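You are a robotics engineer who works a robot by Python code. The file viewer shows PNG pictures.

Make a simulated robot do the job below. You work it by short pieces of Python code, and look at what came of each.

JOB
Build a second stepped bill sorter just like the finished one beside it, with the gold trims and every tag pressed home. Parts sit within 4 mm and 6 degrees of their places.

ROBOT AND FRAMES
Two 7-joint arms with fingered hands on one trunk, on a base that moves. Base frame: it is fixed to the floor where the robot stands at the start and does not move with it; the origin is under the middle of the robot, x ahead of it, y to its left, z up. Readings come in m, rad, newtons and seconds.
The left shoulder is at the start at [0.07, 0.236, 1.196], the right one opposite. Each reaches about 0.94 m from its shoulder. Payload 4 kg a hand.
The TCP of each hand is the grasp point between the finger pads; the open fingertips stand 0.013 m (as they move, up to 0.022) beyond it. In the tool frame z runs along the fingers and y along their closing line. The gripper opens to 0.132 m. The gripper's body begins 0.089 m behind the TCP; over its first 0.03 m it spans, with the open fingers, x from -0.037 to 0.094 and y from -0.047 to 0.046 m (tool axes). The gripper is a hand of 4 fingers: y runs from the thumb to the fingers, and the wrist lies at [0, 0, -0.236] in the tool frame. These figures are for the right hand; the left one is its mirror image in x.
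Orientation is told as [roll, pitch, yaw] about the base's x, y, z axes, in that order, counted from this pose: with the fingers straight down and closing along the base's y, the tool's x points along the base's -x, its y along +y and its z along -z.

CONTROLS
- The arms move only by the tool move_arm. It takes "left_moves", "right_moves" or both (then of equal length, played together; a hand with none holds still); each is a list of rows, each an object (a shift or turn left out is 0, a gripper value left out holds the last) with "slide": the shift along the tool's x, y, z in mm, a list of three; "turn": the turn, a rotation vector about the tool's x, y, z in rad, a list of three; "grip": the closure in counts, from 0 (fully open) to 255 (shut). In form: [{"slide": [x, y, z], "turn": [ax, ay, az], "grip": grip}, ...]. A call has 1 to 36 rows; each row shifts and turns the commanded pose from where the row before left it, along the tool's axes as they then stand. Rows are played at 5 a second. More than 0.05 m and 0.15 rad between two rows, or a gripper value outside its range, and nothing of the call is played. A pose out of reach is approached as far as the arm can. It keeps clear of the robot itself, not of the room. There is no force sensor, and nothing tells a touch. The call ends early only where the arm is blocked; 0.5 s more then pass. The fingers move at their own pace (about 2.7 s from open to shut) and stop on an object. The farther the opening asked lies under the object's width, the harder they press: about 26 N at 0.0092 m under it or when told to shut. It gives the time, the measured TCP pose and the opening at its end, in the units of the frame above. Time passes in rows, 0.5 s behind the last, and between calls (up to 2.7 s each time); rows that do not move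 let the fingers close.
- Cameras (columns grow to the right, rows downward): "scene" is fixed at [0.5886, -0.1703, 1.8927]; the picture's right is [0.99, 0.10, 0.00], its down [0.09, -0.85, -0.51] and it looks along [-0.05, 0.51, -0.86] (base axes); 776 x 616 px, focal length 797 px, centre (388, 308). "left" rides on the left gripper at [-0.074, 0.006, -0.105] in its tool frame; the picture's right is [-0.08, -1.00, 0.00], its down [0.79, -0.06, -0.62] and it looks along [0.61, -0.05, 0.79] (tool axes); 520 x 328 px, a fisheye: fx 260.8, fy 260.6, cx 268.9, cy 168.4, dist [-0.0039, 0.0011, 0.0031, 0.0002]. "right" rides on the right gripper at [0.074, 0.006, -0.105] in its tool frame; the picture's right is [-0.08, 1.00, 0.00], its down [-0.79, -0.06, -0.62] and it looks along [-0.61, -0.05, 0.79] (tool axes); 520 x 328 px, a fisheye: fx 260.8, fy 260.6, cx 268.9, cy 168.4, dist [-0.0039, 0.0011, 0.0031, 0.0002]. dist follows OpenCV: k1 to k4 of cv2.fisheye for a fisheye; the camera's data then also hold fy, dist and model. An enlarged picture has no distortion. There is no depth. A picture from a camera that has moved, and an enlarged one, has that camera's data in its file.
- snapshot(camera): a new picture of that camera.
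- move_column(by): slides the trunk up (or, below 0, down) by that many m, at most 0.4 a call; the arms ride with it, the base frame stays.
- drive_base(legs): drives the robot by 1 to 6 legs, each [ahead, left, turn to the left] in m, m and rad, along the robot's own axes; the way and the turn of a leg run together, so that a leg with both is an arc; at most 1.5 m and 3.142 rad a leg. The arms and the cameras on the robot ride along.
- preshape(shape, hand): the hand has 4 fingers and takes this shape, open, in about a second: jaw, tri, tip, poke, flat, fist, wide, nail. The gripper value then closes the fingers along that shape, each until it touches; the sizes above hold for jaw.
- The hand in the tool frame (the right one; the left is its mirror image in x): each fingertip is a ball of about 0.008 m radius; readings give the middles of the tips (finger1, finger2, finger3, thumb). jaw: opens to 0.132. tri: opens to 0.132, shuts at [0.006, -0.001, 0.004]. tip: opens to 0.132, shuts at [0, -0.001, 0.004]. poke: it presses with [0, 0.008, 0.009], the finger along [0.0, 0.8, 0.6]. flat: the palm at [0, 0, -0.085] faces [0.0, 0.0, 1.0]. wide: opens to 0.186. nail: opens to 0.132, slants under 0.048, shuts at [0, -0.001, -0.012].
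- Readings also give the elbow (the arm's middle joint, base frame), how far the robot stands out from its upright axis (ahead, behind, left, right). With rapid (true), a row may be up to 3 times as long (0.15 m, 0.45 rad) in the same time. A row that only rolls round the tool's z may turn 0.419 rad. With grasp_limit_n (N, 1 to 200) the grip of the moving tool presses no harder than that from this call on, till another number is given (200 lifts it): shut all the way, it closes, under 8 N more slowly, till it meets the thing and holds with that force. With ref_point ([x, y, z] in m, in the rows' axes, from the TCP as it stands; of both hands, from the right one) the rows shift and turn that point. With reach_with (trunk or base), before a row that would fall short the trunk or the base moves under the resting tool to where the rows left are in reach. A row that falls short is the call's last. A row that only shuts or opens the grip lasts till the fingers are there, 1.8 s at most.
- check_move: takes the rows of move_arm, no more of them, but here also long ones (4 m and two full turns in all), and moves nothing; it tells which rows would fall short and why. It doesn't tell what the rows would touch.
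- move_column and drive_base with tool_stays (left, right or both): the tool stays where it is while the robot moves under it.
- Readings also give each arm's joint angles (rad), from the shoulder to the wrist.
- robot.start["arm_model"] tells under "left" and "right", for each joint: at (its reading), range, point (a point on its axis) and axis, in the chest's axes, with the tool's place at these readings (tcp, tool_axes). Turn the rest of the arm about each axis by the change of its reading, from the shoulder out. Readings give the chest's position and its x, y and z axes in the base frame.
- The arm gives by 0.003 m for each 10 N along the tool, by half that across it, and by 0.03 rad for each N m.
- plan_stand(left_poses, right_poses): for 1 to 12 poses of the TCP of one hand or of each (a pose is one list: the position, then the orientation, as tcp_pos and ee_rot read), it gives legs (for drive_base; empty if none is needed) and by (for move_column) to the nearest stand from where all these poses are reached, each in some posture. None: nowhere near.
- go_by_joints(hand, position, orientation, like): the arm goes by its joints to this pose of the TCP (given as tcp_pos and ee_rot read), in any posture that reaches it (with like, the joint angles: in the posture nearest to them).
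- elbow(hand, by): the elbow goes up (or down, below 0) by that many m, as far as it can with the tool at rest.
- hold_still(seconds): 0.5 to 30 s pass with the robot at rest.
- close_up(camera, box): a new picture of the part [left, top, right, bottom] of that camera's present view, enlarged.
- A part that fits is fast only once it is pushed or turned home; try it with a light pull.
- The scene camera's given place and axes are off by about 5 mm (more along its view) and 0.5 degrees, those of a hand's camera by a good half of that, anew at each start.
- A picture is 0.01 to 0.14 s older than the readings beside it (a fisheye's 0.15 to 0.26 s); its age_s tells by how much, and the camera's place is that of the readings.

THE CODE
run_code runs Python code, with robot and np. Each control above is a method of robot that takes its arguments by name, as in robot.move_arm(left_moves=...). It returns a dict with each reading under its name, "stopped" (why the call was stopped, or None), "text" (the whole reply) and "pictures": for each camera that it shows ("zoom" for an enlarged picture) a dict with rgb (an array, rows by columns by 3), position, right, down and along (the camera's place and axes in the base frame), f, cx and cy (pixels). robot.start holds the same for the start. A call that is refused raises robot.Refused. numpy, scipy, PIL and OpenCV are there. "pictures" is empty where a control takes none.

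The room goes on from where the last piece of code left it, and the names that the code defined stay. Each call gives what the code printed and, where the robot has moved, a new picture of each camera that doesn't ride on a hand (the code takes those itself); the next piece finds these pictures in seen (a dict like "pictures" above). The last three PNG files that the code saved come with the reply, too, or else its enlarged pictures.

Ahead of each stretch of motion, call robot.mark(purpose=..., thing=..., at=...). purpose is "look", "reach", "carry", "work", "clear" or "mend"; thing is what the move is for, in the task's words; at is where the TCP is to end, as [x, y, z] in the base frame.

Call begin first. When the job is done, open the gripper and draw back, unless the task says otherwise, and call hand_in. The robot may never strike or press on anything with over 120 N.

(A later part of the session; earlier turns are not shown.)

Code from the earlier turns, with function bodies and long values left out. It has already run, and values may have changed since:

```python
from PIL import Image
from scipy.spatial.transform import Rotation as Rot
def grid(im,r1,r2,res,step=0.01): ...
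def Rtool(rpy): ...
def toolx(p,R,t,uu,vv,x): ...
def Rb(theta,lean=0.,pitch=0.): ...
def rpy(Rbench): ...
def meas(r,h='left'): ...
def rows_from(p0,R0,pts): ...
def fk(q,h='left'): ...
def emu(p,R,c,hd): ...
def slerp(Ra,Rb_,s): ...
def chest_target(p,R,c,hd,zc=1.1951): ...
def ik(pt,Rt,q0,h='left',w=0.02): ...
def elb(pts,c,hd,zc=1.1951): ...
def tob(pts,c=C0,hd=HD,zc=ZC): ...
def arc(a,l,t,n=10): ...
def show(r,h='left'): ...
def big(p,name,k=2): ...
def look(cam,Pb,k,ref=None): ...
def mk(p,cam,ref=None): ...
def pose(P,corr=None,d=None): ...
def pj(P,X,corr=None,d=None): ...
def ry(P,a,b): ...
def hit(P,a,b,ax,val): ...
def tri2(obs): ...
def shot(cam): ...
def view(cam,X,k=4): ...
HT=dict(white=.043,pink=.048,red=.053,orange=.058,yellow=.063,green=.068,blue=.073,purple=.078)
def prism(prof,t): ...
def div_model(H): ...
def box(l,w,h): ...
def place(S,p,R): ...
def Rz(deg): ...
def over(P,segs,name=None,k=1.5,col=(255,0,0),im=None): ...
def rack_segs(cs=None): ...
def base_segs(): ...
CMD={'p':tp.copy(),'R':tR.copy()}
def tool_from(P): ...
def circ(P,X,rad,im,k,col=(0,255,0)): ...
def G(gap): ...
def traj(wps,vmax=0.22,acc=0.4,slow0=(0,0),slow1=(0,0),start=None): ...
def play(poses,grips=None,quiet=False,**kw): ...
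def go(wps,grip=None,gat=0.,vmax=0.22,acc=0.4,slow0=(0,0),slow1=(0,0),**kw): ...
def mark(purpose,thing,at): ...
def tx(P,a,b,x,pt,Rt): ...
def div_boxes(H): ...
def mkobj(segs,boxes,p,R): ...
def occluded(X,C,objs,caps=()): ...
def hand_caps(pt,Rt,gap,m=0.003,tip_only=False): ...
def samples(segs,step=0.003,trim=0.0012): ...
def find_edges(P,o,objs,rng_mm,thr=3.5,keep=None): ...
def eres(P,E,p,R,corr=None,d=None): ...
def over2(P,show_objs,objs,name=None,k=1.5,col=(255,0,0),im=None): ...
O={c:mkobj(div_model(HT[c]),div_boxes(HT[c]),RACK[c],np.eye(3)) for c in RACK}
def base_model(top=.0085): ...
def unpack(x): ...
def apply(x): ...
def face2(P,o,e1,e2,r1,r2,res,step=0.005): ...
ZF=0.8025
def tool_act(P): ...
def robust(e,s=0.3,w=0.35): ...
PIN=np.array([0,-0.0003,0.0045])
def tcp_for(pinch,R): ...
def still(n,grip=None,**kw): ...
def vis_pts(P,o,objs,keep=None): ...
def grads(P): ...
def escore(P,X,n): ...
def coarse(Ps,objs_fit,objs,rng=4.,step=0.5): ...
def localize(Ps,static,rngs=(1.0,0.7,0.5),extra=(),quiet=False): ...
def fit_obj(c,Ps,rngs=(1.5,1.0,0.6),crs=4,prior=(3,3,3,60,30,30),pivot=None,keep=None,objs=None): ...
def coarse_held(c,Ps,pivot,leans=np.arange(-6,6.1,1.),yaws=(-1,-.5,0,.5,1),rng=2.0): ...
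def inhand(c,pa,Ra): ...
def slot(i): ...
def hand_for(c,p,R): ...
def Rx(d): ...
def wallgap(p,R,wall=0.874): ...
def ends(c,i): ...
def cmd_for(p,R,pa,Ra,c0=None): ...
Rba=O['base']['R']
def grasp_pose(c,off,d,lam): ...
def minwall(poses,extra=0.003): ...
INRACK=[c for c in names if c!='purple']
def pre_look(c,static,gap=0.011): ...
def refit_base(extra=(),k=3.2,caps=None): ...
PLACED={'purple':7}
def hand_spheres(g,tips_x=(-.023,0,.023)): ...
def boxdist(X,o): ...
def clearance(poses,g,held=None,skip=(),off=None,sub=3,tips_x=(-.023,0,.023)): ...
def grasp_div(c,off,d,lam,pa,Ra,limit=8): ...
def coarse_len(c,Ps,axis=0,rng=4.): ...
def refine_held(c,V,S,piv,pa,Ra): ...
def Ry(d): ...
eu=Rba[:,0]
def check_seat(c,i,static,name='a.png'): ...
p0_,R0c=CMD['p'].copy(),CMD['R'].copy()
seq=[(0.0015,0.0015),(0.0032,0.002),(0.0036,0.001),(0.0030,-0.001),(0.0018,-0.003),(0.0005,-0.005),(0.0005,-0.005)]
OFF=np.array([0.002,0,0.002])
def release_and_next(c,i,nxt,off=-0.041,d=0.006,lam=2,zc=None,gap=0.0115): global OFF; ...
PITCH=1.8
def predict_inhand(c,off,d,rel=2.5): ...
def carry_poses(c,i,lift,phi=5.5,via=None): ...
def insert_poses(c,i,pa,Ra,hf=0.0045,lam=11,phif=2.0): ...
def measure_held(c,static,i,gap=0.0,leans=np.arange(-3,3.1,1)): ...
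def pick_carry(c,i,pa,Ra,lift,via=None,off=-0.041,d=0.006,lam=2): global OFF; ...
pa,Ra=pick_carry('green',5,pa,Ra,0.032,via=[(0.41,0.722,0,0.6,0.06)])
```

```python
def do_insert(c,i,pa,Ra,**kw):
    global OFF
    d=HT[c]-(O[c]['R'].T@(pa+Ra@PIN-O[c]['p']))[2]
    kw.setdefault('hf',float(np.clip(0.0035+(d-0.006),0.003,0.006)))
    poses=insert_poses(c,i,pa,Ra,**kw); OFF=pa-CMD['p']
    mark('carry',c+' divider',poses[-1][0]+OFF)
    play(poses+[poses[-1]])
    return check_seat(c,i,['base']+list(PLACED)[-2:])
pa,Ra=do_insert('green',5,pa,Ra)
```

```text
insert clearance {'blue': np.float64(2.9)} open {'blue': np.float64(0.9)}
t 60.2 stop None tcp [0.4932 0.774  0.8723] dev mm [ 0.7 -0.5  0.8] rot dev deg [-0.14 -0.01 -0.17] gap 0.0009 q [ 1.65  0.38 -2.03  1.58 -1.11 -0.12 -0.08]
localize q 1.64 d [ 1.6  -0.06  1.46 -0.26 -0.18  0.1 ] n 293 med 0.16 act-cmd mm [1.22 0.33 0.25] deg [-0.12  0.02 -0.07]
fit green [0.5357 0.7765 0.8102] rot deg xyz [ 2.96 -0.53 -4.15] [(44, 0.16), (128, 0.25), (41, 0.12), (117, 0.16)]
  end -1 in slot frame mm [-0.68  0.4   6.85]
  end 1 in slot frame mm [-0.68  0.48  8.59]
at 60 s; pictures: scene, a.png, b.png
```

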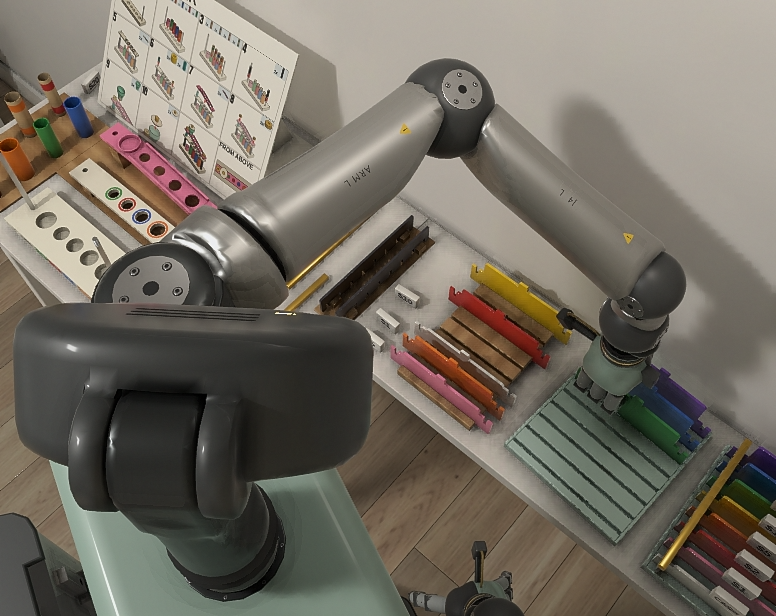

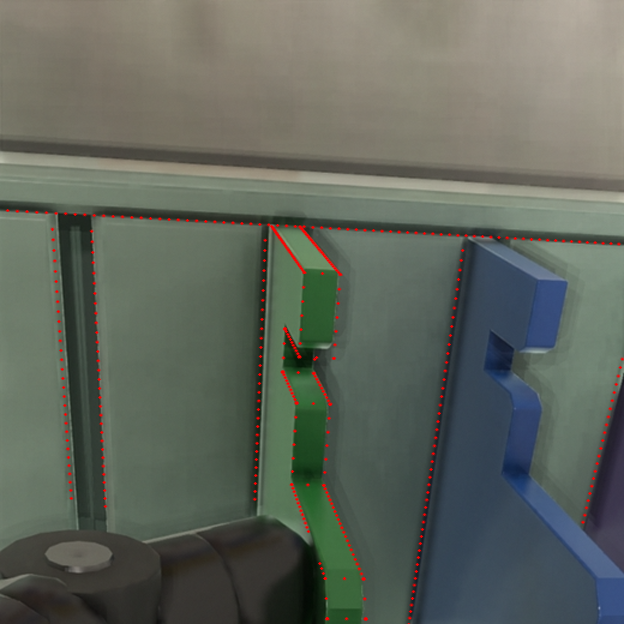

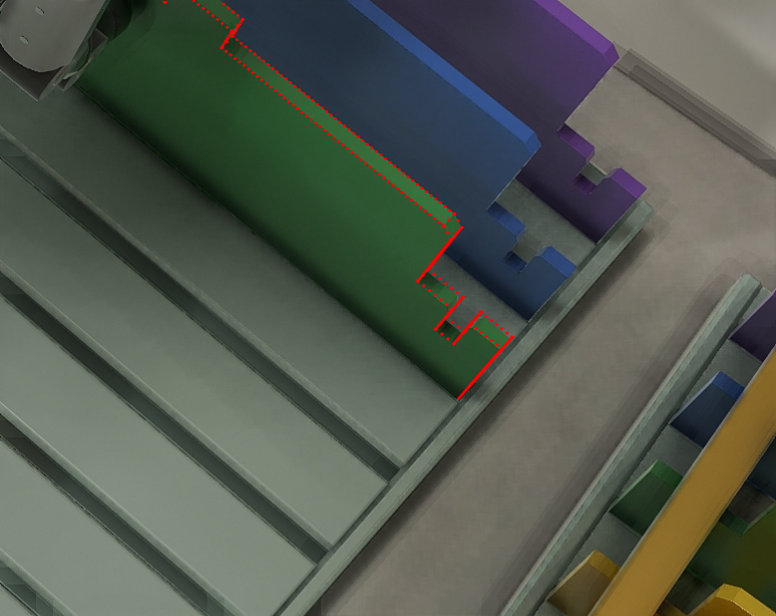

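```python
play([(CMD['p']+[0,0,-0.0008],Rba@Ry(0.7)@Rba.T@CMD['R'])],quiet=True)
pg,Rg=grasp_pose('yellow',-0.041,0.0075,17.5); print('wall',clearance([(pg,Rg)],0.0115,skip=['yellow'],off=np.zeros(3)))
pa,Ra=release_and_next('green',5,'yellow',d=0.0075,lam=17.5,zc=0.905)
```

```text
wall {'wall': np.float64(5.3), 'red': np.float64(7.4)}
11 clear {'wall': np.float64(5.6), 'yellow': np.float64(4.1)}
t 65.4 stop None tcp [0.2629 0.8229 0.8775] dev mm [ 1.2  0.4 -0.7] rot dev deg [-0.25 -0.    0.05] gap 0.0122 q [ 1.71  0.98 -2.12  1.85 -1.01 -0.33 -0.38]
localize q 1.81 d [ 0.3   0.89  0.26  0.06 -0.16  0.14] n 278 med 0.10 act-cmd mm [1.79 0.08 0.5 ] deg [-0.07 -0.07 -0.02]
fit base [0.5333 0.7341 0.804 ] rot deg xyz [ 0.   -0.   -4.17] [(384, 0.08)]
  base moved [ 0.04 -0.02  0.  ]
fit green [0.5353 0.776  0.8025] rot deg xyz [-0.67  0.   -4.16] [(132, 0.15)]
    green in slot [-1.02 -0.11 -0.  ] [-0.67  0.    0.01]
at 65 s; pictures: scene, a.png, b.png
```

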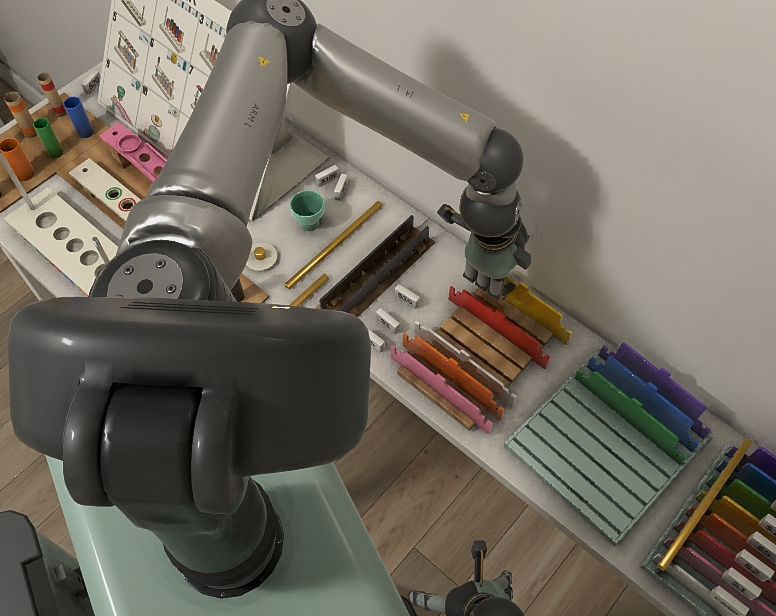

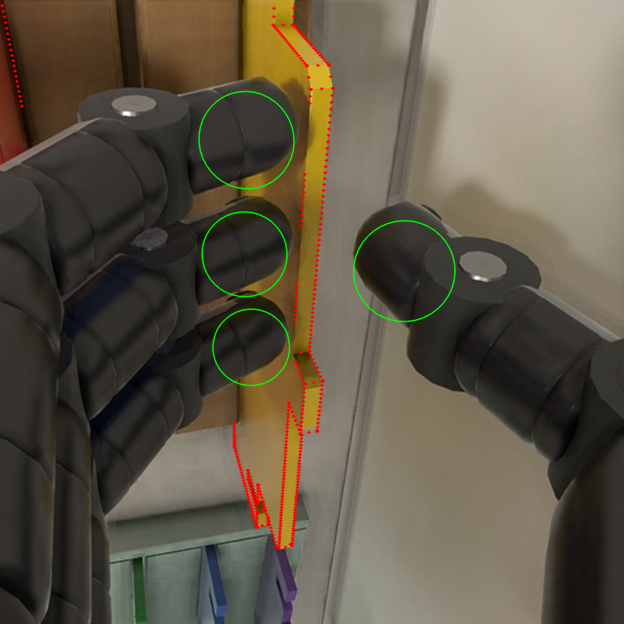

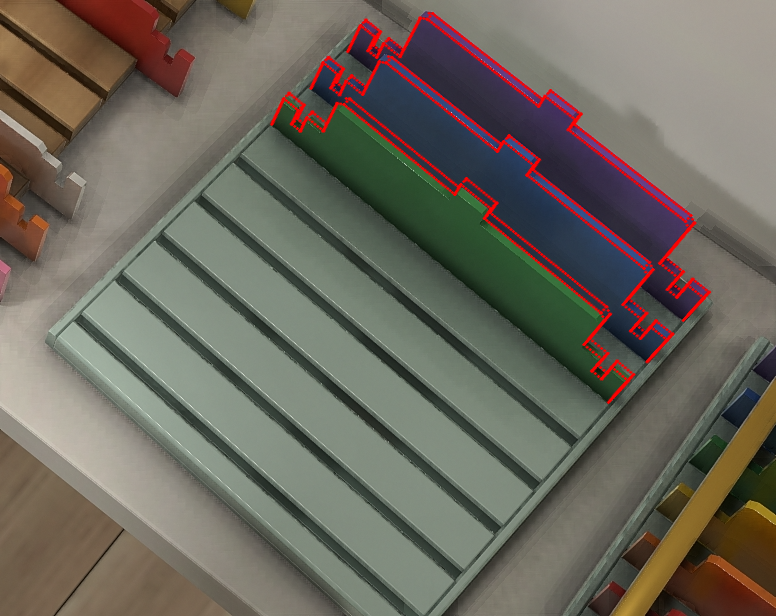

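```python
def fit_placed(c,Ps):
    o=O[c]; i=PLACED[c]; Rba=O['base']['R']; objs=list(O.values()); best=(-1,)
    o['p']=slot(i); o['R']=Rba.copy(); keep=lambda X:X[:,2]>0.013
    L=[(P,)+vis_pts(P,o,objs,keep=keep)[1:] for P in Ps]
    for le in np.arange(-6,6.1,0.5):
        R=Rba@Rx(le); T_=slot(i)+np.array([Rba@[du*1e-3,np.radians(le)*0.005,0] for du in (-1,-.5,0,.5,1)])
        sc=sum(escore(P,(Xl@R.T)[None]+T_[:,None],n) for P,n,Xl in L if len(Xl))
        if sc.max()>best[0]: best=(sc.max(),T_[sc.argmax()],R)
    o['p'],o['R']=best[1:]
    fit_obj(c,Ps,rngs=(0.8,0.5),crs=0,prior=(1,0.15,0.3,30,3,2),pivot=(0,0,0.005),keep=keep)
    print('   ',c,'in slot',np.round(Rba.T@(o['p']-slot(i))*1e3,2),np.round(Rot.from_matrix(Rba.T@o['R']).as_euler('xyz',degrees=True),2))
def refit_base(extra=(),k=3.2,caps=None):
    S=view('scene',O['base']['p']+[0,0,0.02],k)
    if caps: S['caps']=caps
    if len(PLACED)<7:
        o=O['base']; p0=o['p'].copy()
        fit_obj('base',[S],rngs=(1.2,0.8,0.6),crs=0,prior=(3,3,0.001,0.001,0.001,20)); print('  base moved',np.round((o['p']-p0)*1e3,2))
    for c in list(PLACED)[-3:]: fit_placed(c,[S])
    return S
S=refit_base(); S=view('scene',slot(5)+[0.04,0,0.03],6); fit_placed('green',[S]); over2(S,[O[k] for k in PLACED],O.values(),'b.png',k=1.3);
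```

```text
fit base [0.5333 0.7341 0.804 ] rot deg xyz [ 0.   -0.   -4.17] [(386, 0.09)]
  base moved [-0.01  0.    0.  ]
fit purple [0.54   0.8319 0.8026] rot deg xyz [-0.39 -0.02 -4.16] [(227, 0.08)]
    purple in slot [-0.39  0.02  0.07] [-0.39 -0.02  0.01]
fit blue [0.5379 0.804  0.8026] rot deg xyz [-0.43  0.01 -4.14] [(215, 0.1)]
    blue in slot [-0.49 -0.01  0.06] [-0.43  0.01  0.03]
fit green [0.5354 0.7764 0.8025] rot deg xyz [ 3.03 -0.01 -4.15] [(213, 0.11)]
    green in slot [-0.99  0.29  0.02] [ 3.03 -0.01  0.02]
fit green [0.5356 0.7764 0.8025] rot deg xyz [ 3.08 -0.02 -4.15] [(155, 0.06)]
    green in slot [-0.79  0.29  0.02] [ 3.08 -0.02  0.03]
at 65 s; pictures: b.png
```

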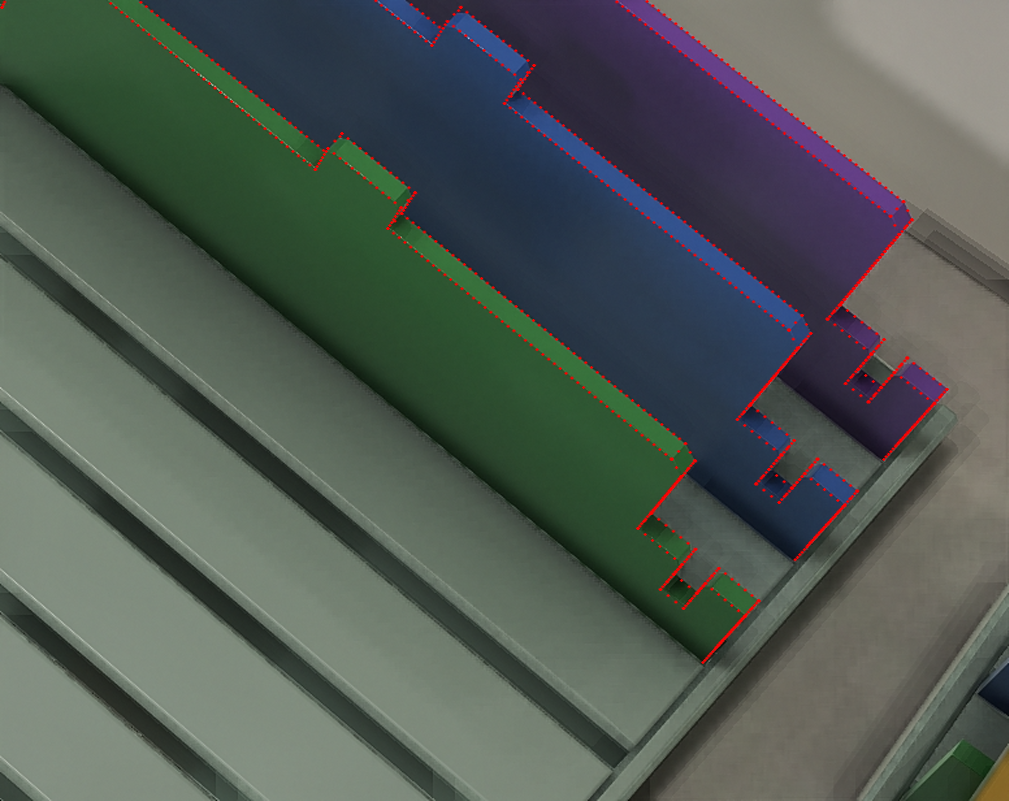

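```python
c='yellow'; grasp_div(c,-0.041,0.0075,17.5,pa,Ra); OFF=np.array([0.002,0.001,0.0015])
p0_=CMD['p'].copy(); R0c=CMD['R'].copy()
ph,Rh=hand_for(c,slot(4)+Rba@[-0.0012,0,0.018],Rba@Ry(PITCH)@Rx(5.5)); ph=ph-OFF
wps=[(p0_+[0,-0.002,0.005],Rx(-2)@R0c,0.002),(p0_+[0,-0.009,0.014],Rx(-9)@R0c,0.005),(p0_+[0,-0.016,0.078],Rx(-15)@R0c,0.02),((0.315,0.745,p0_[2]+0.080),slerp(Rx(-15)@R0c,Rh,0.4),0.03),((0.40,0.742,p0_[2]+0.065),Rh,0.04),(ph+[0,-0.002,0.02],Rh,0.016),(ph,Rh)]
poses=traj(wps,vmax=0.2,slow0=(0.03,0.06),slow1=(0.008,0.04))[0]
cl=clearance(poses[3:],0.0,c,skip=['bars']); print(len(poses),cl, clearance(poses[:4],0.0,skip=[c]))
if not any(v<2.5 for v in cl.values()):
    mark('carry','yellow divider',ph-[0,0,0.013]); play(poses+[poses[-1]]); INRACK.remove(c)
    pa,Ra=measure_held(c,['base']+list(PLACED)[-2:],4,leans=np.arange(-7,4.1,1))
```

```text
grasp clearance {'wall': np.float64(5.8), 'red': np.float64(7.8)}
t 67.7 stop None tcp [0.2598 0.8226 0.8608] dev mm [-0.  -0.9 -0.9] rot dev deg [-0.38 -0.3  -0.08] gap 0.0023 q [ 1.67  0.97 -2.13  1.82 -0.97 -0.34 -0.4 ]
15 {'held-base': np.float64(5.4)} {'wall': np.float64(7.6)}
t 71.8 stop None tcp [0.4928 0.7445 0.8788] dev mm [ 0.2  0.3 -0.7] rot dev deg [-0.3  -0.08  0.02] gap 0.0009 q [ 1.63  0.34 -1.99  1.52 -1.2   0.02 -0.1 ]
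localize q 1.71 d [ 2.32  2.35  0.84 -0.96 -0.21 -0.1 ] n 342 med 0.14 act-cmd mm [2.23 2.35 0.62] deg [-0.21  0.12  0.07]
du -0.25 fit yellow [0.5326 0.7491 0.8167] rot deg xyz [ 4.15  3.81 -4.78] [(167, 0.13), (56, 0.07), (52, 0.12), (99, 0.2)]
du 0.0 fit yellow [0.531  0.7492 0.8174] rot deg xyz [ 4.16  5.16 -4.63] [(168, 0.14), (58, 0.08), (73, 0.05), (129, 0.06)]
pinch in part [-41.   -1.1  55. ] rel rot [1.69 3.39 0.21]
  end -1 in slot frame mm [-2.98  1.61 23.42]
  end 1 in slot frame mm [-3.76  0.09  6.33]
at 72 s; pictures: scene, a.png, b.png, c.png
```

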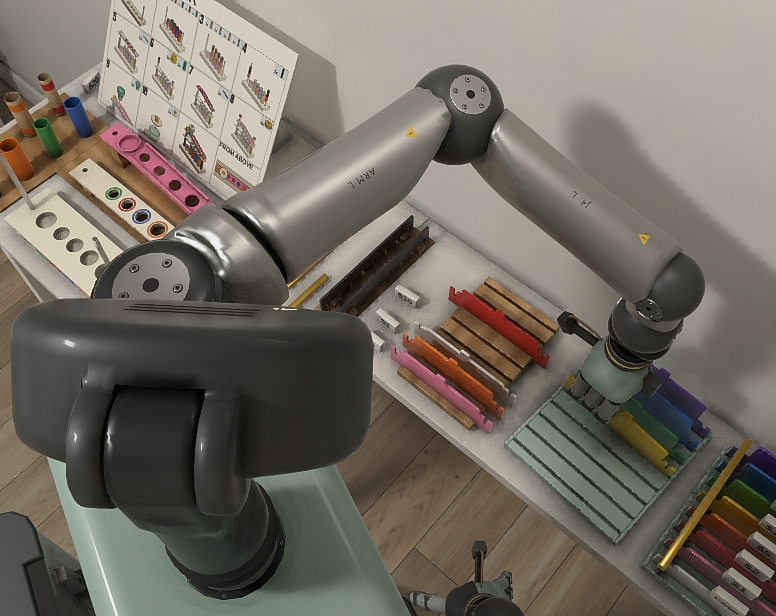

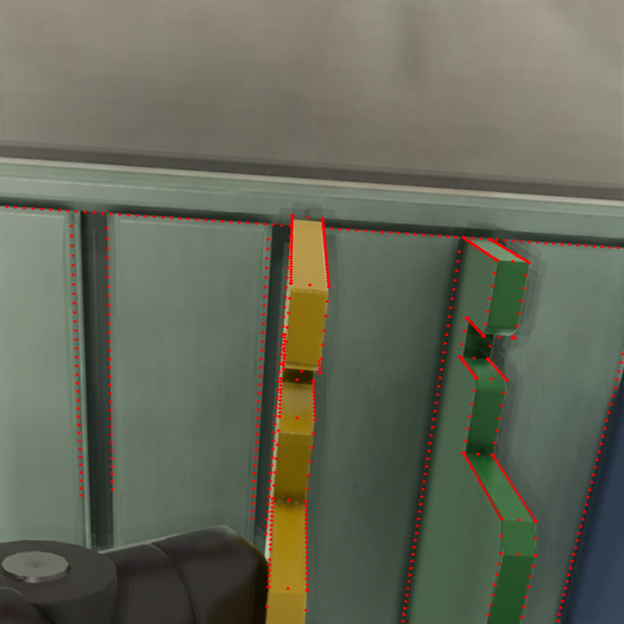

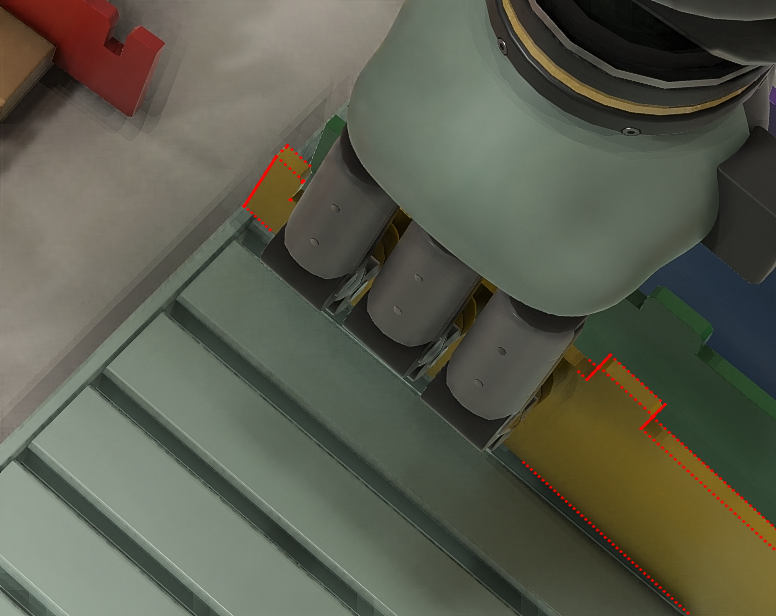

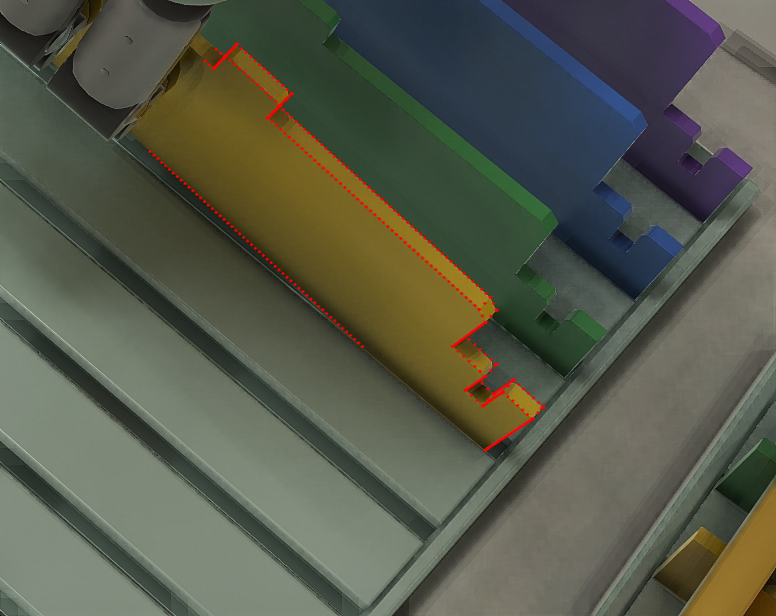

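```python
def insert_poses(c,i,pa,Ra,hf=0.0045,lam=11.5,phif=1.2,pend=0.3):
    o=O[c]; Rba=O['base']['R']; sl=slot(i); pp=o['R'].T@(pa+Ra@PIN-o['p']); pp[1]=0
    e=Rot.from_matrix(Rba.T@o['R']).as_euler('xyz',degrees=True); phi0=e[0]; A=[]
    hr=(o['p']+o['R']@[.095,0,0])[2]-ZF
    if hr<0.010:
        du0=(Rba.T@(o['p']-sl))[0]*1e3
        first=[(du0*(1-s),hr*1e3+95*np.sin(np.radians(e[1]+(PITCH-e[1])*s)),(e[1]+(PITCH-e[1])*s)/PITCH) for s in (.25,.55,.8,1)]+[(1.5,9.3,1)]
    else: first=[(-1.1,16.5,1),(-1.1,15.0,1),(-1.1,13,1),(-0.9,11,1),(0,9.6,1),(1.5,9.2,1)]
    for du,h,pi in first: A.append(hand_for(c,sl+Rba@[du*1e-3,0,h*1e-3],Rba@Ry(PITCH*pi)@Rx(phi0)))
    lam0=Rot.from_matrix(Rba.T@A[-1][1]@Rb(180).T).as_euler('xyz',degrees=True)[0]
    for du,h,pi,s in [(1.8,8.0,.65,.1),(1.6,6.6,.4,.35),(1.2,(6.6+hf*1e3)/2-.2,pend,.7),(0.9,hf*1e3,pend,1)]:
        Rp=Rba@Ry(PITCH*pi)@Rx(phi0+(phif-phi0)*s); p0=sl+Rba@[du*1e-3,0,h*1e-3]
        R=Rba@Ry(PITCH*pi)@Rx(phi0+(lam-lam0)*s)@o['hR'].T; A.append((tcp_for(p0+Rp@pp,R),R))
    print('insert clearance',clearance(A,0.0,skip=[c],off=np.zeros(3)),'open',clearance(A[-1:],0.0085,skip=[c],off=np.zeros(3)))
    p,R=A[-1]; o['hR']=R.T@Rp; o['hp']=R.T@(p0-p)
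    return [cmd_for(p,R,pa,Ra) for p,R in A]
pa,Ra=do_insert('yellow',4,pa,Ra,hf=0.005,lam=13)
```

```text
insert clearance {'green': np.float64(0.3)} open {'green': np.float64(-2.0)}
t 73.9 stop None tcp [0.4921 0.7464 0.867 ] dev mm [-0.   0.2  0.5] rot dev deg [-0.19 -0.1   0.07] gap 0.0009 q [ 1.61  0.42 -2.    1.71 -1.1  -0.25 -0.01]
localize q 1.57 d [ 0.84  1.94  0.9  -0.27 -0.05 -0.74] n 248 med 0.17 act-cmd mm [0.7  0.38 0.36] deg [-0.26  0.03  0.18]
fit yellow [0.5342 0.7484 0.8078] rot deg xyz [ 1.6   1.22 -4.19] [(32, 0.16), (128, 0.23), (45, 0.09), (130, 0.07)]
  end -1 in slot frame mm [-0.14  0.37  7.37]
  end 1 in slot frame mm [-0.18  0.3   3.32]
at 74 s; pictures: scene, a.png, b.png
```

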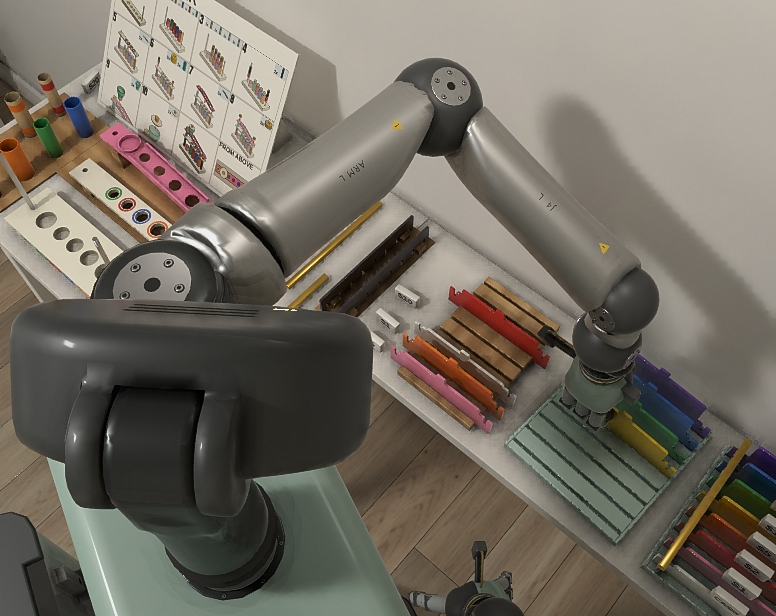

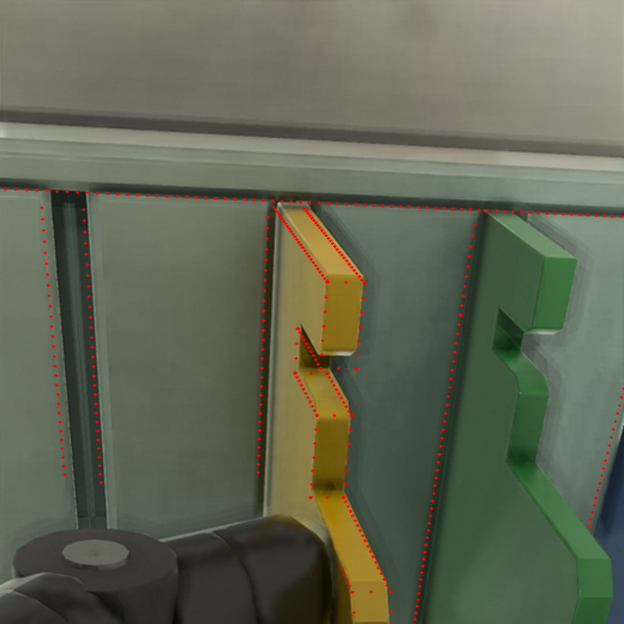

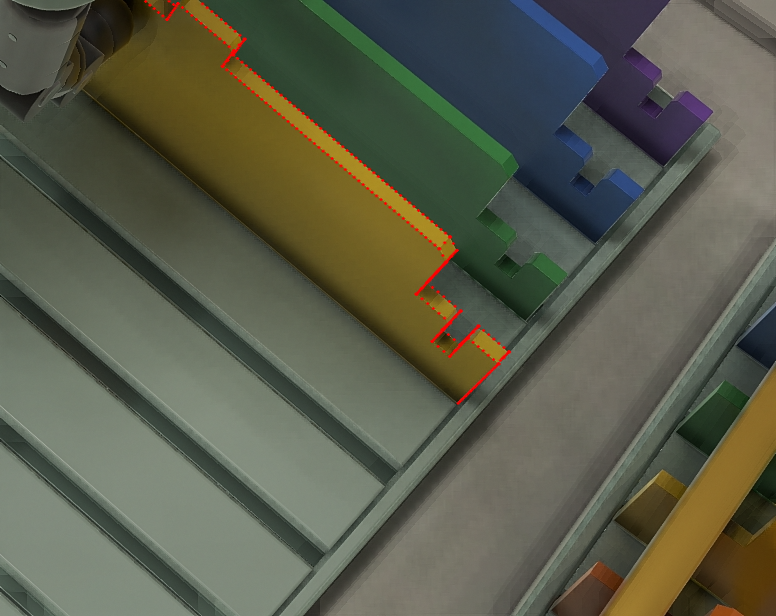

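```python
pa,Ra=release_and_next('yellow',4,'orange',d=0.006,lam=1)
```

```text
11 clear {'orange': np.float64(7.1)}
t 78.8 stop None tcp [0.2637 0.6545 0.8754] dev mm [ 1.7 -1.2  0.4] rot dev deg [0.09 0.06 0.05] gap 0.0119 q [ 1.7   1.04 -2.12  2.19 -1.18 -0.21 -0.1 ]
localize q 1.81 d [ 0.81  1.54  0.59 -0.47 -0.28  0.19] n 453 med 0.07 act-cmd mm [1.78 0.31 1.78] deg [0.14 0.16 0.03]
fit base [0.5333 0.7341 0.804 ] rot deg xyz [ 0.   -0.   -4.17] [(328, 0.09)]
  base moved [ 0.03 -0.01  0.  ]
fit blue [0.5379 0.804  0.8026] rot deg xyz [-0.43  0.01 -4.15] [(217, 0.1)]
    blue in slot [-0.5  -0.01  0.07] [-0.43  0.01  0.02]
fit green [0.5354 0.7761 0.8025] rot deg xyz [-0.47  0.01 -4.14] [(215, 0.14)]
    green in slot [-1.02 -0.01  0.05] [-0.47  0.01  0.02]
fit yellow [0.5335 0.7481 0.8026] rot deg xyz [-0.44 -0.04 -4.15] [(215, 0.06)]
    yellow in slot [-0.81 -0.    0.07] [-0.44 -0.04  0.02]
at 79 s; pictures: scene, a.png, b.png
```

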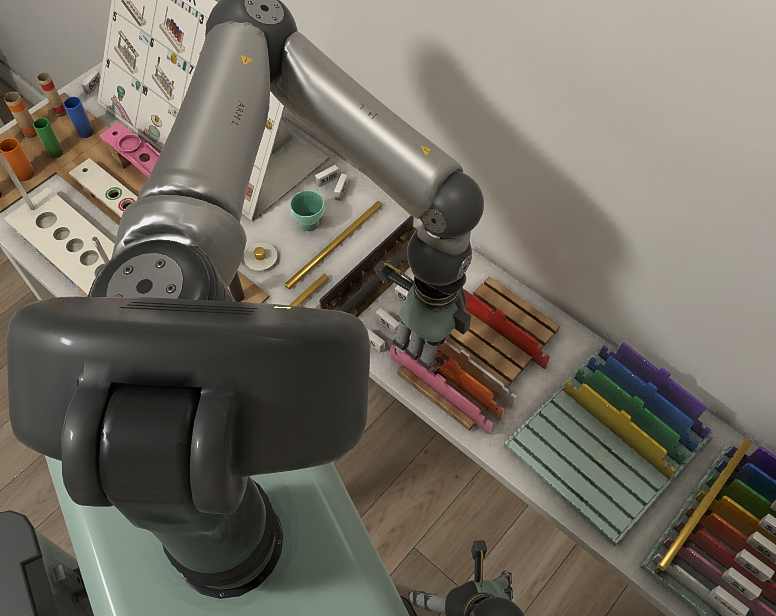

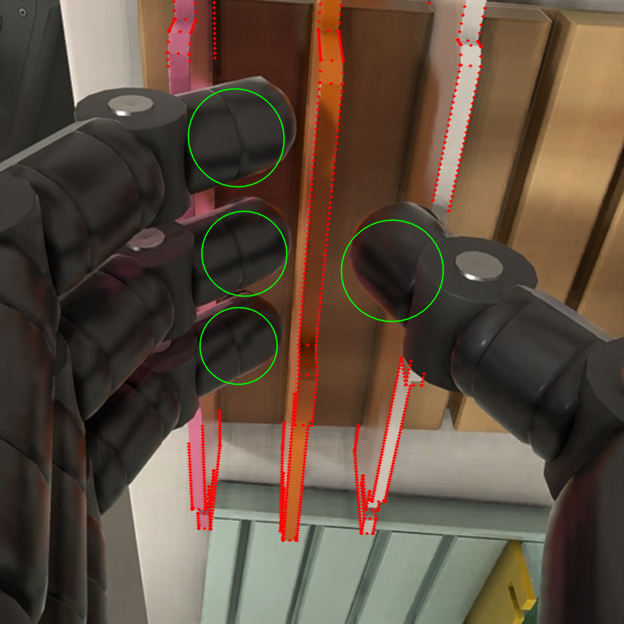

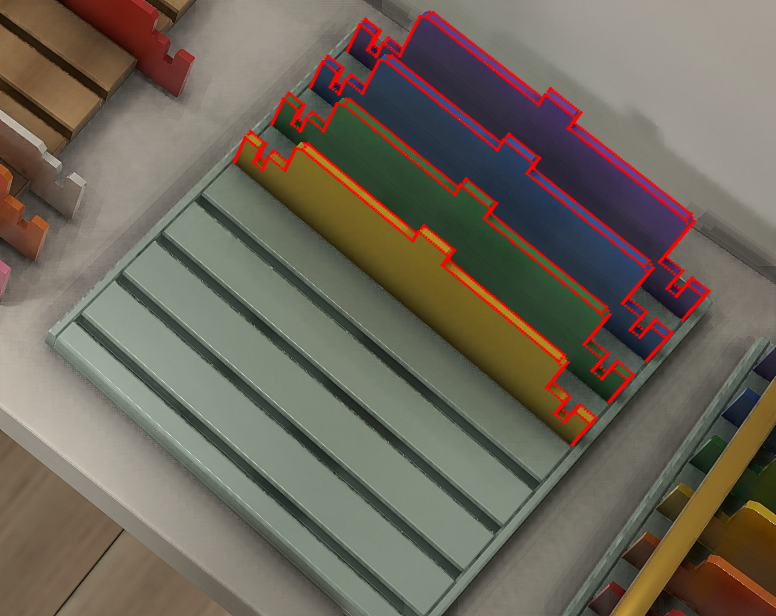

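```python
pa,Ra=pick_carry('orange',3,pa,Ra,0.047,via=[(0.42,0.662,0,0.7,0.05)],lam=1)
```

```text
grasp clearance {'pink': np.float64(1.6), 'white': np.float64(7.3)}
t 81.0 stop None tcp [0.2609 0.6562 0.8561] dev mm [ 0.6 -0.3 -1.1] rot dev deg [-0.28 -0.19  0.19] gap 0.0013 q [ 1.66  1.04 -2.13  2.15 -1.13 -0.23 -0.15]
12 {'held-white': np.float64(7.3), 'held-base': np.float64(5.4)}
t 84.7 stop None tcp [0.4909 0.7152 0.8755] dev mm [ 0.4 -1.3  0. ] rot dev deg [-0.3  -0.14 -0.14] gap 0.0023 q [ 1.64  0.35 -2.    1.64 -1.19 -0.01 -0.01]
localize q 1.76 d [ 2.11  2.66  1.14 -0.75 -0.85 -0.02] n 368 med 0.13 act-cmd mm [3.28 1.14 0.87] deg [-0.11 -0.04 -0.09]
du 0.0 fit orange [0.5312 0.7234 0.8187] rot deg xyz [ 8.26  2.94 -4.9 ] [(166, 0.16), (50, 0.07), (79, 0.08), (147, 0.07)]
du 0.0 fit orange [0.5311 0.7235 0.8185] rot deg xyz [ 8.22  2.98 -4.85] [(169, 0.14), (49, 0.07), (80, 0.07), (146, 0.06)]
pinch in part [-39.5  -1.   52.1] rel rot [ 5.46  1.03 -0.03]
  end -1 in slot frame mm [-1.28  4.38 20.93]
  end 1 in slot frame mm [-1.55  2.13 11.05]
at 85 s; pictures: scene, a.png, b.png, c.png
```

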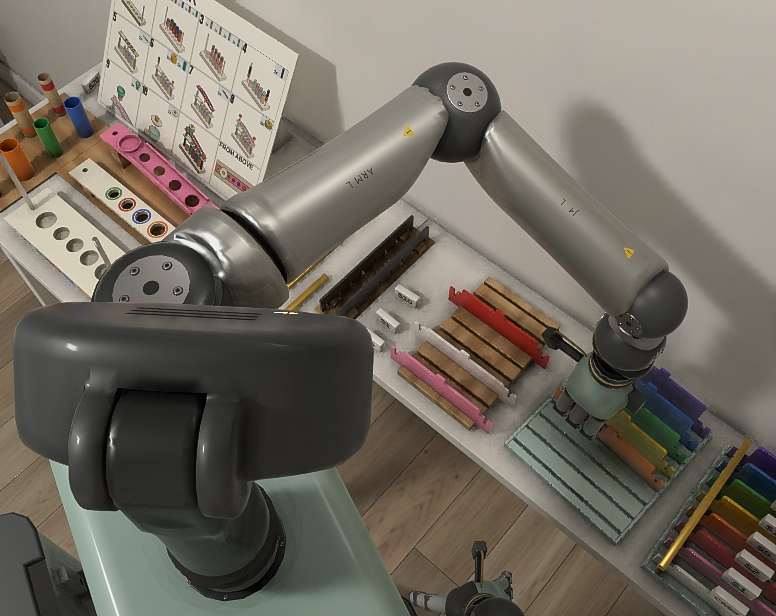

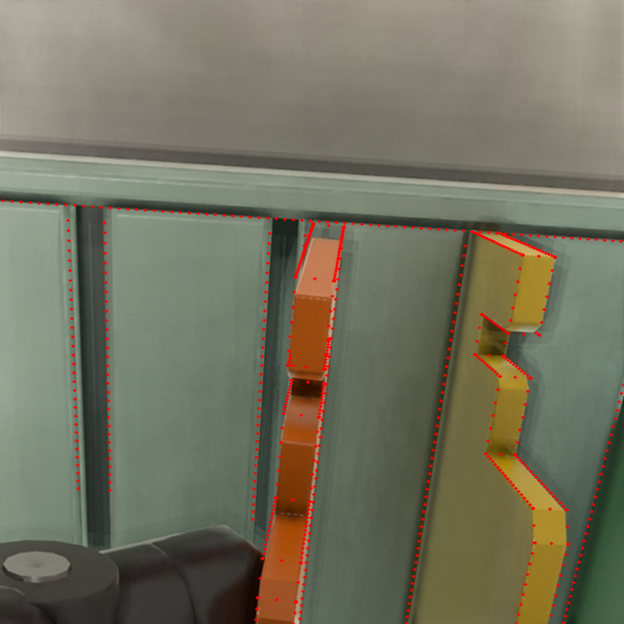

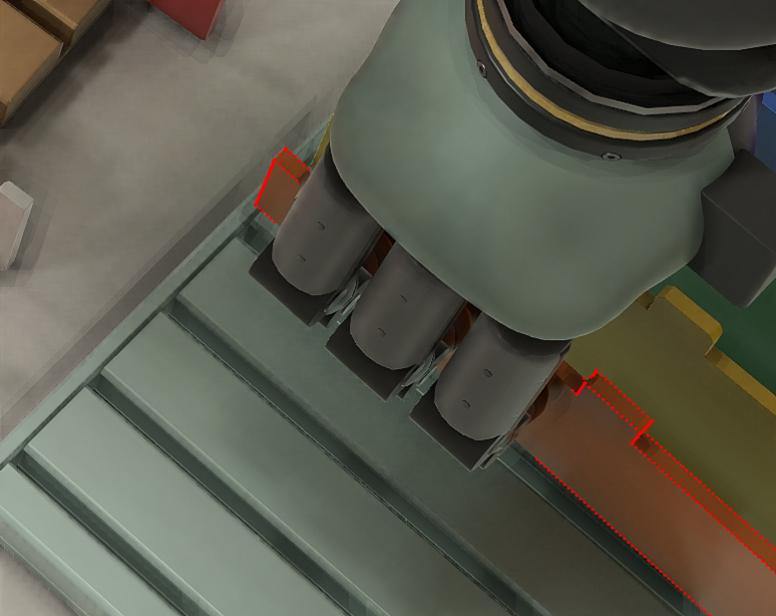

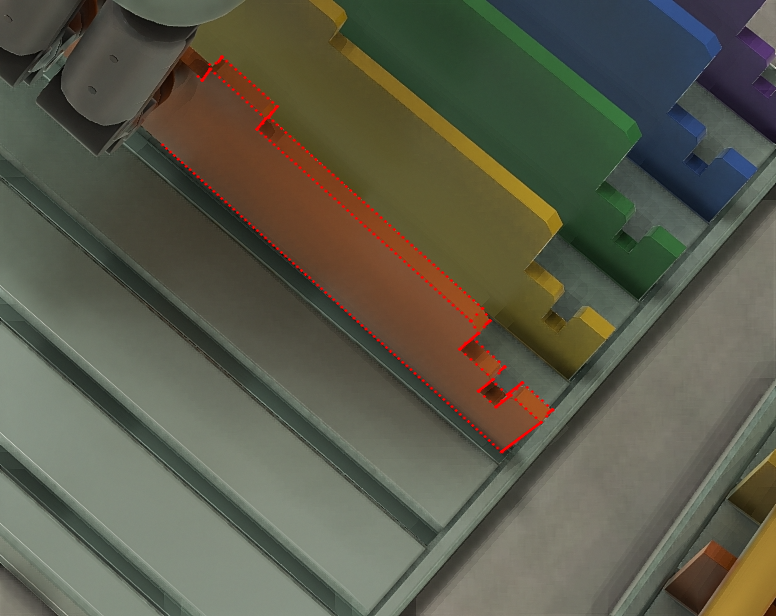

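```python
def line_up(c,i,pa,Ra,h=0.0165,phi=5.5):
    global OFF
    Rba=O['base']['R']; p,R=hand_for(c,slot(i)+Rba@[-0.0011,0,h],Rba@Ry(PITCH)@Rx(phi)); OFF=pa-CMD['p']
    q=cmd_for(p,R,pa,Ra); mid=((CMD['p']+q[0])/2+[0,0,0.0008],slerp(CMD['R'],q[1],0.6))
    play([mid,q,q]); return measure_held(c,['base']+list(PLACED)[-2:],i)
pa,Ra=line_up('orange',3,pa,Ra)
```

```text
t 85.7 stop None tcp [0.4899 0.7155 0.8745] dev mm [ 0.2 -0.1 -1.1] rot dev deg [ 0.01 -0.24  0.02] gap 0.0023 q [ 1.63  0.38 -1.98  1.62 -1.18  0.03 -0.03]
localize q 1.78 d [ 3.7   1.2   0.93 -0.49 -0.44  0.11] n 371 med 0.12 act-cmd mm [ 1.22  1.47 -0.24] deg [-0.02 -0.19  0.06]
du 0.25 fit orange [0.5309 0.7206 0.8193] rot deg xyz [ 5.73  1.66 -4.01] [(183, 0.12), (54, 0.07), (73, 0.05), (147, 0.08)]
du 0.0 fit orange [0.5309 0.7206 0.8194] rot deg xyz [ 5.73  1.67 -4.01] [(183, 0.13), (54, 0.07), (73, 0.05), (147, 0.08)]
pinch in part [-41.1  -1.   50.7] rel rot [5.58 1.11 0.04]
  end -1 in slot frame mm [-1.37  0.07 19.62]
  end 1 in slot frame mm [-1.44  0.62 14.09]
at 86 s; pictures: scene, a.png, b.png, c.png
```

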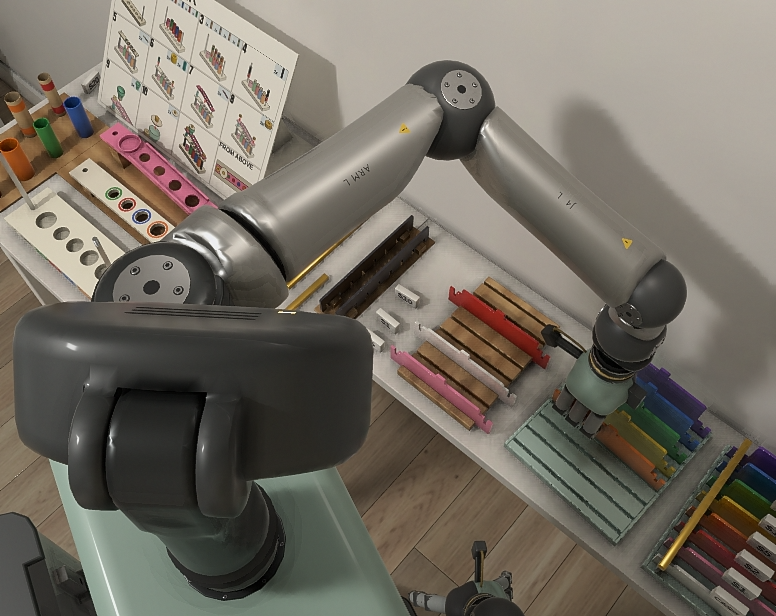

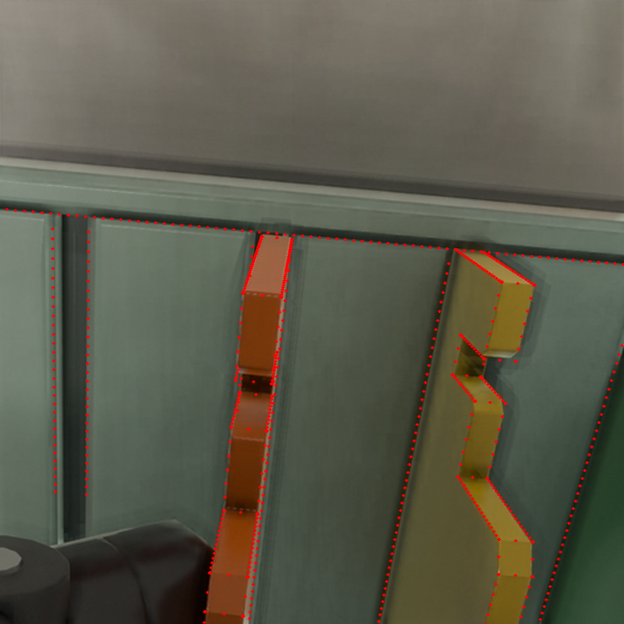

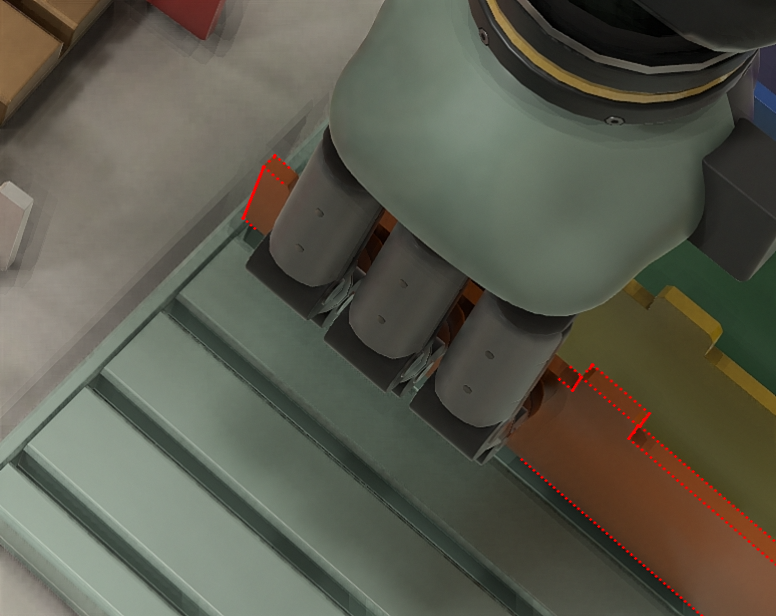

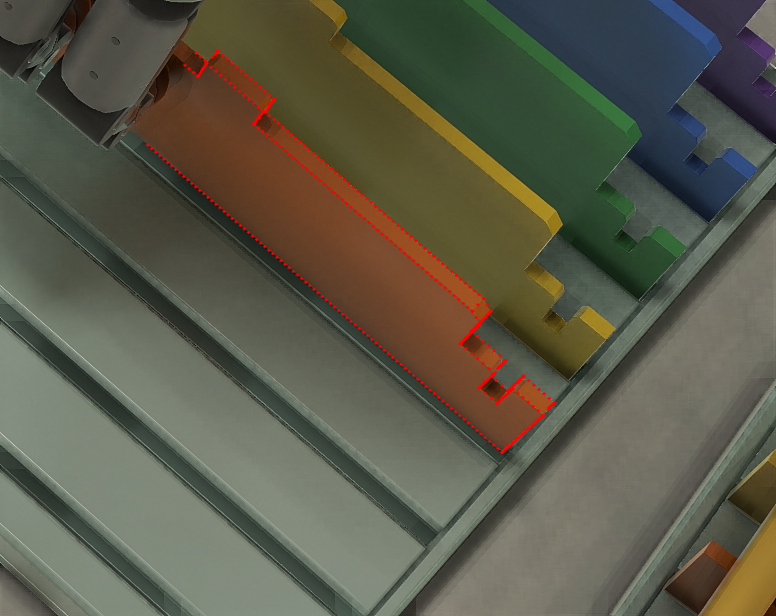

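```python
pa,Ra=do_insert('orange',3,pa,Ra,hf=0.0045,lam=12)
```

```text
insert clearance {'yellow': np.float64(2.8)} open {'yellow': np.float64(0.6)}
t 88.1 stop None tcp [0.4908 0.7183 0.8642] dev mm [-0.4 -1.   1.6] rot dev deg [-0.26  0.05 -0.02] gap 0.0004 q [ 1.63  0.37 -2.03  1.75 -1.13 -0.23  0.08]
localize q 1.58 d [ 1.28  2.44  0.93 -0.83  0.08 -1.82] n 304 med 0.22 act-cmd mm [1.21 0.36 3.09] deg [-0.27  0.18  0.03]
fit orange [0.5323 0.7207 0.8124] rot deg xyz [ 0.91  0.76 -4.61] [(33, 0.13), (124, 0.19), (41, 0.18), (127, 0.13)]
  end -1 in slot frame mm [-0.09  1.33 11.19]
  end 1 in slot frame mm [-0.11 -0.15  8.67]
at 88 s; pictures: scene, a.png, b.png
```

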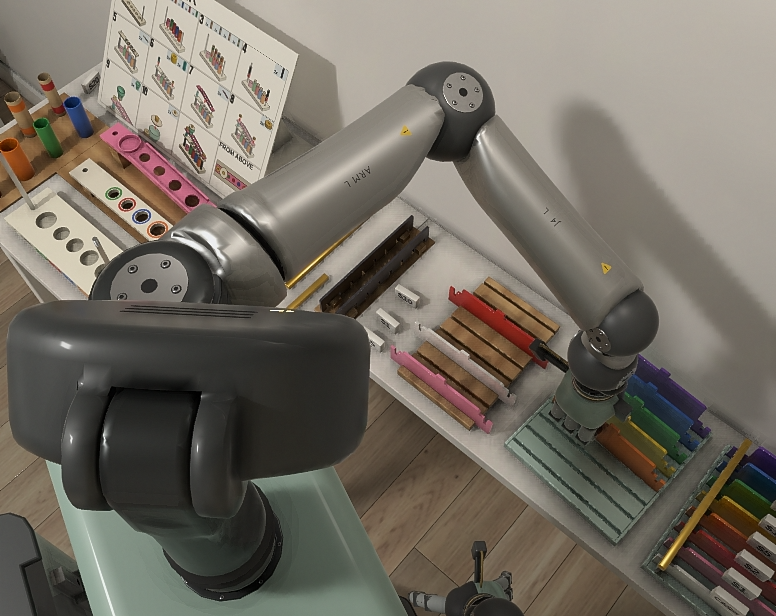

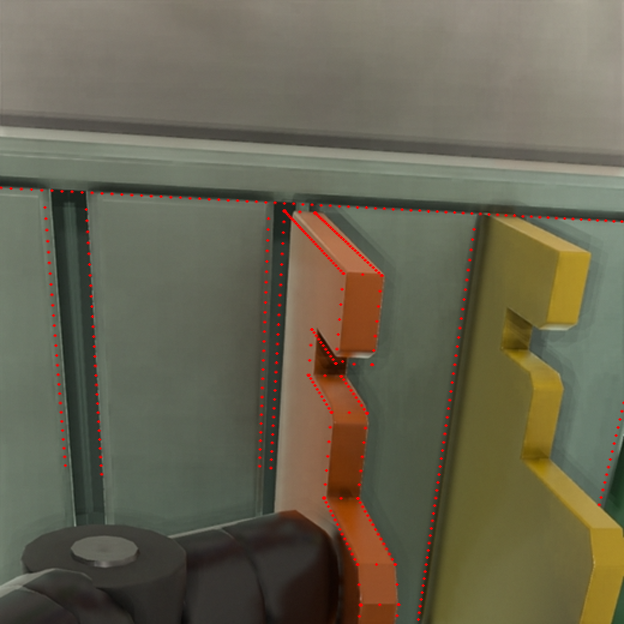

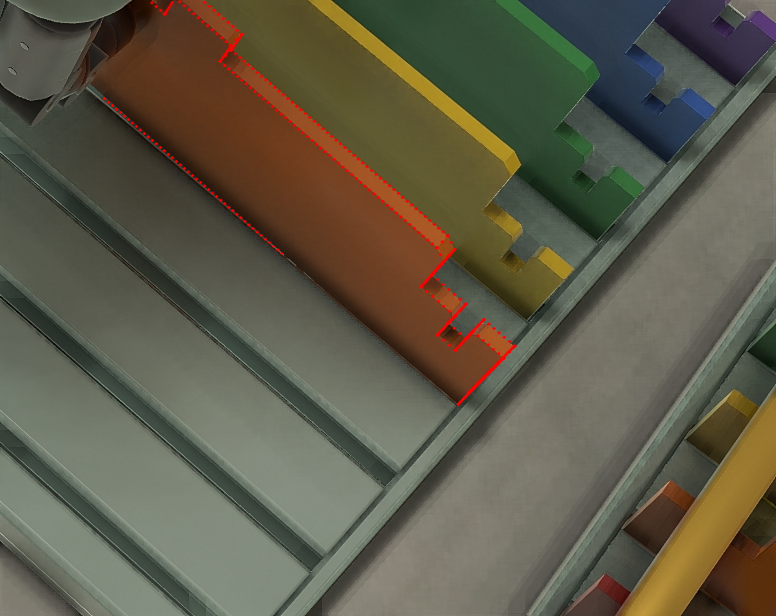

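```python
c='orange'; mark('mend','orange divider',CMD['p'])
p0_,R0c=CMD['p'].copy(),CMD['R'].copy(); pin0=p0_+R0c@PIN; ev=Rba[:,1]
seq=[]
for dv,dz,dl,dp in [(0,0.002,-1,0),(-0.001,0.004,-5,0.3),(-0.0025,0.0055,-9,0.7),(-0.0038,0.006,-11.5,1.0),(-0.0038,0.006,-11.5,1.0)]:
    R=Rba@Ry(dp)@Rx(dl)@Rba.T@R0c; seq.append((tcp_for(pin0+ev*dv+[0,0,dz],R),R))
play(seq); OFF=np.array([0.001,0.001,0.0])
o=O[c]; R=CMD['R']; Rp=Rba@Ry(1.8)@Rx(5); o['hR']=R.T@Rp; o['hp']=PIN-o['hR']@np.array([-0.041,0,0.0500])
pa,Ra=measure_held(c,['base']+list(PLACED)[-2:],3)
```

```text
t 89.2 stop None tcp [0.4904 0.7167 0.8676] dev mm [-0.7  0.3 -1.2] rot dev deg [-0.02 -0.34 -0.17] gap 0.0003 q [ 1.62  0.37 -1.99  1.61 -1.16  0.02 -0.04]
localize q 1.77 d [ 2.34  1.91  0.76  0.14 -0.52  1.58] n 352 med 0.09 act-cmd mm [1.64 1.83 0.66] deg [ 0.02 -0.29 -0.18]
du -0.5 fit orange [0.5309 0.7207 0.8138] rot deg xyz [ 5.06  2.41 -4.81] [(176, 0.15), (61, 0.08), (67, 0.11), (122, 0.08)]
du 0.0 fit orange [0.5309 0.7207 0.8138] rot deg xyz [ 5.07  2.45 -4.8 ] [(180, 0.15), (62, 0.08), (66, 0.1), (123, 0.07)]
pinch in part [-40.   -1.   49.7] rel rot [ 4.7   2.13 -0.21]
  end -1 in slot frame mm [-1.36  1.51 15.41]
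  end 1 in slot frame mm [-1.51 -0.54  7.26]
at 89 s; pictures: scene, a.png, b.png, c.png
```

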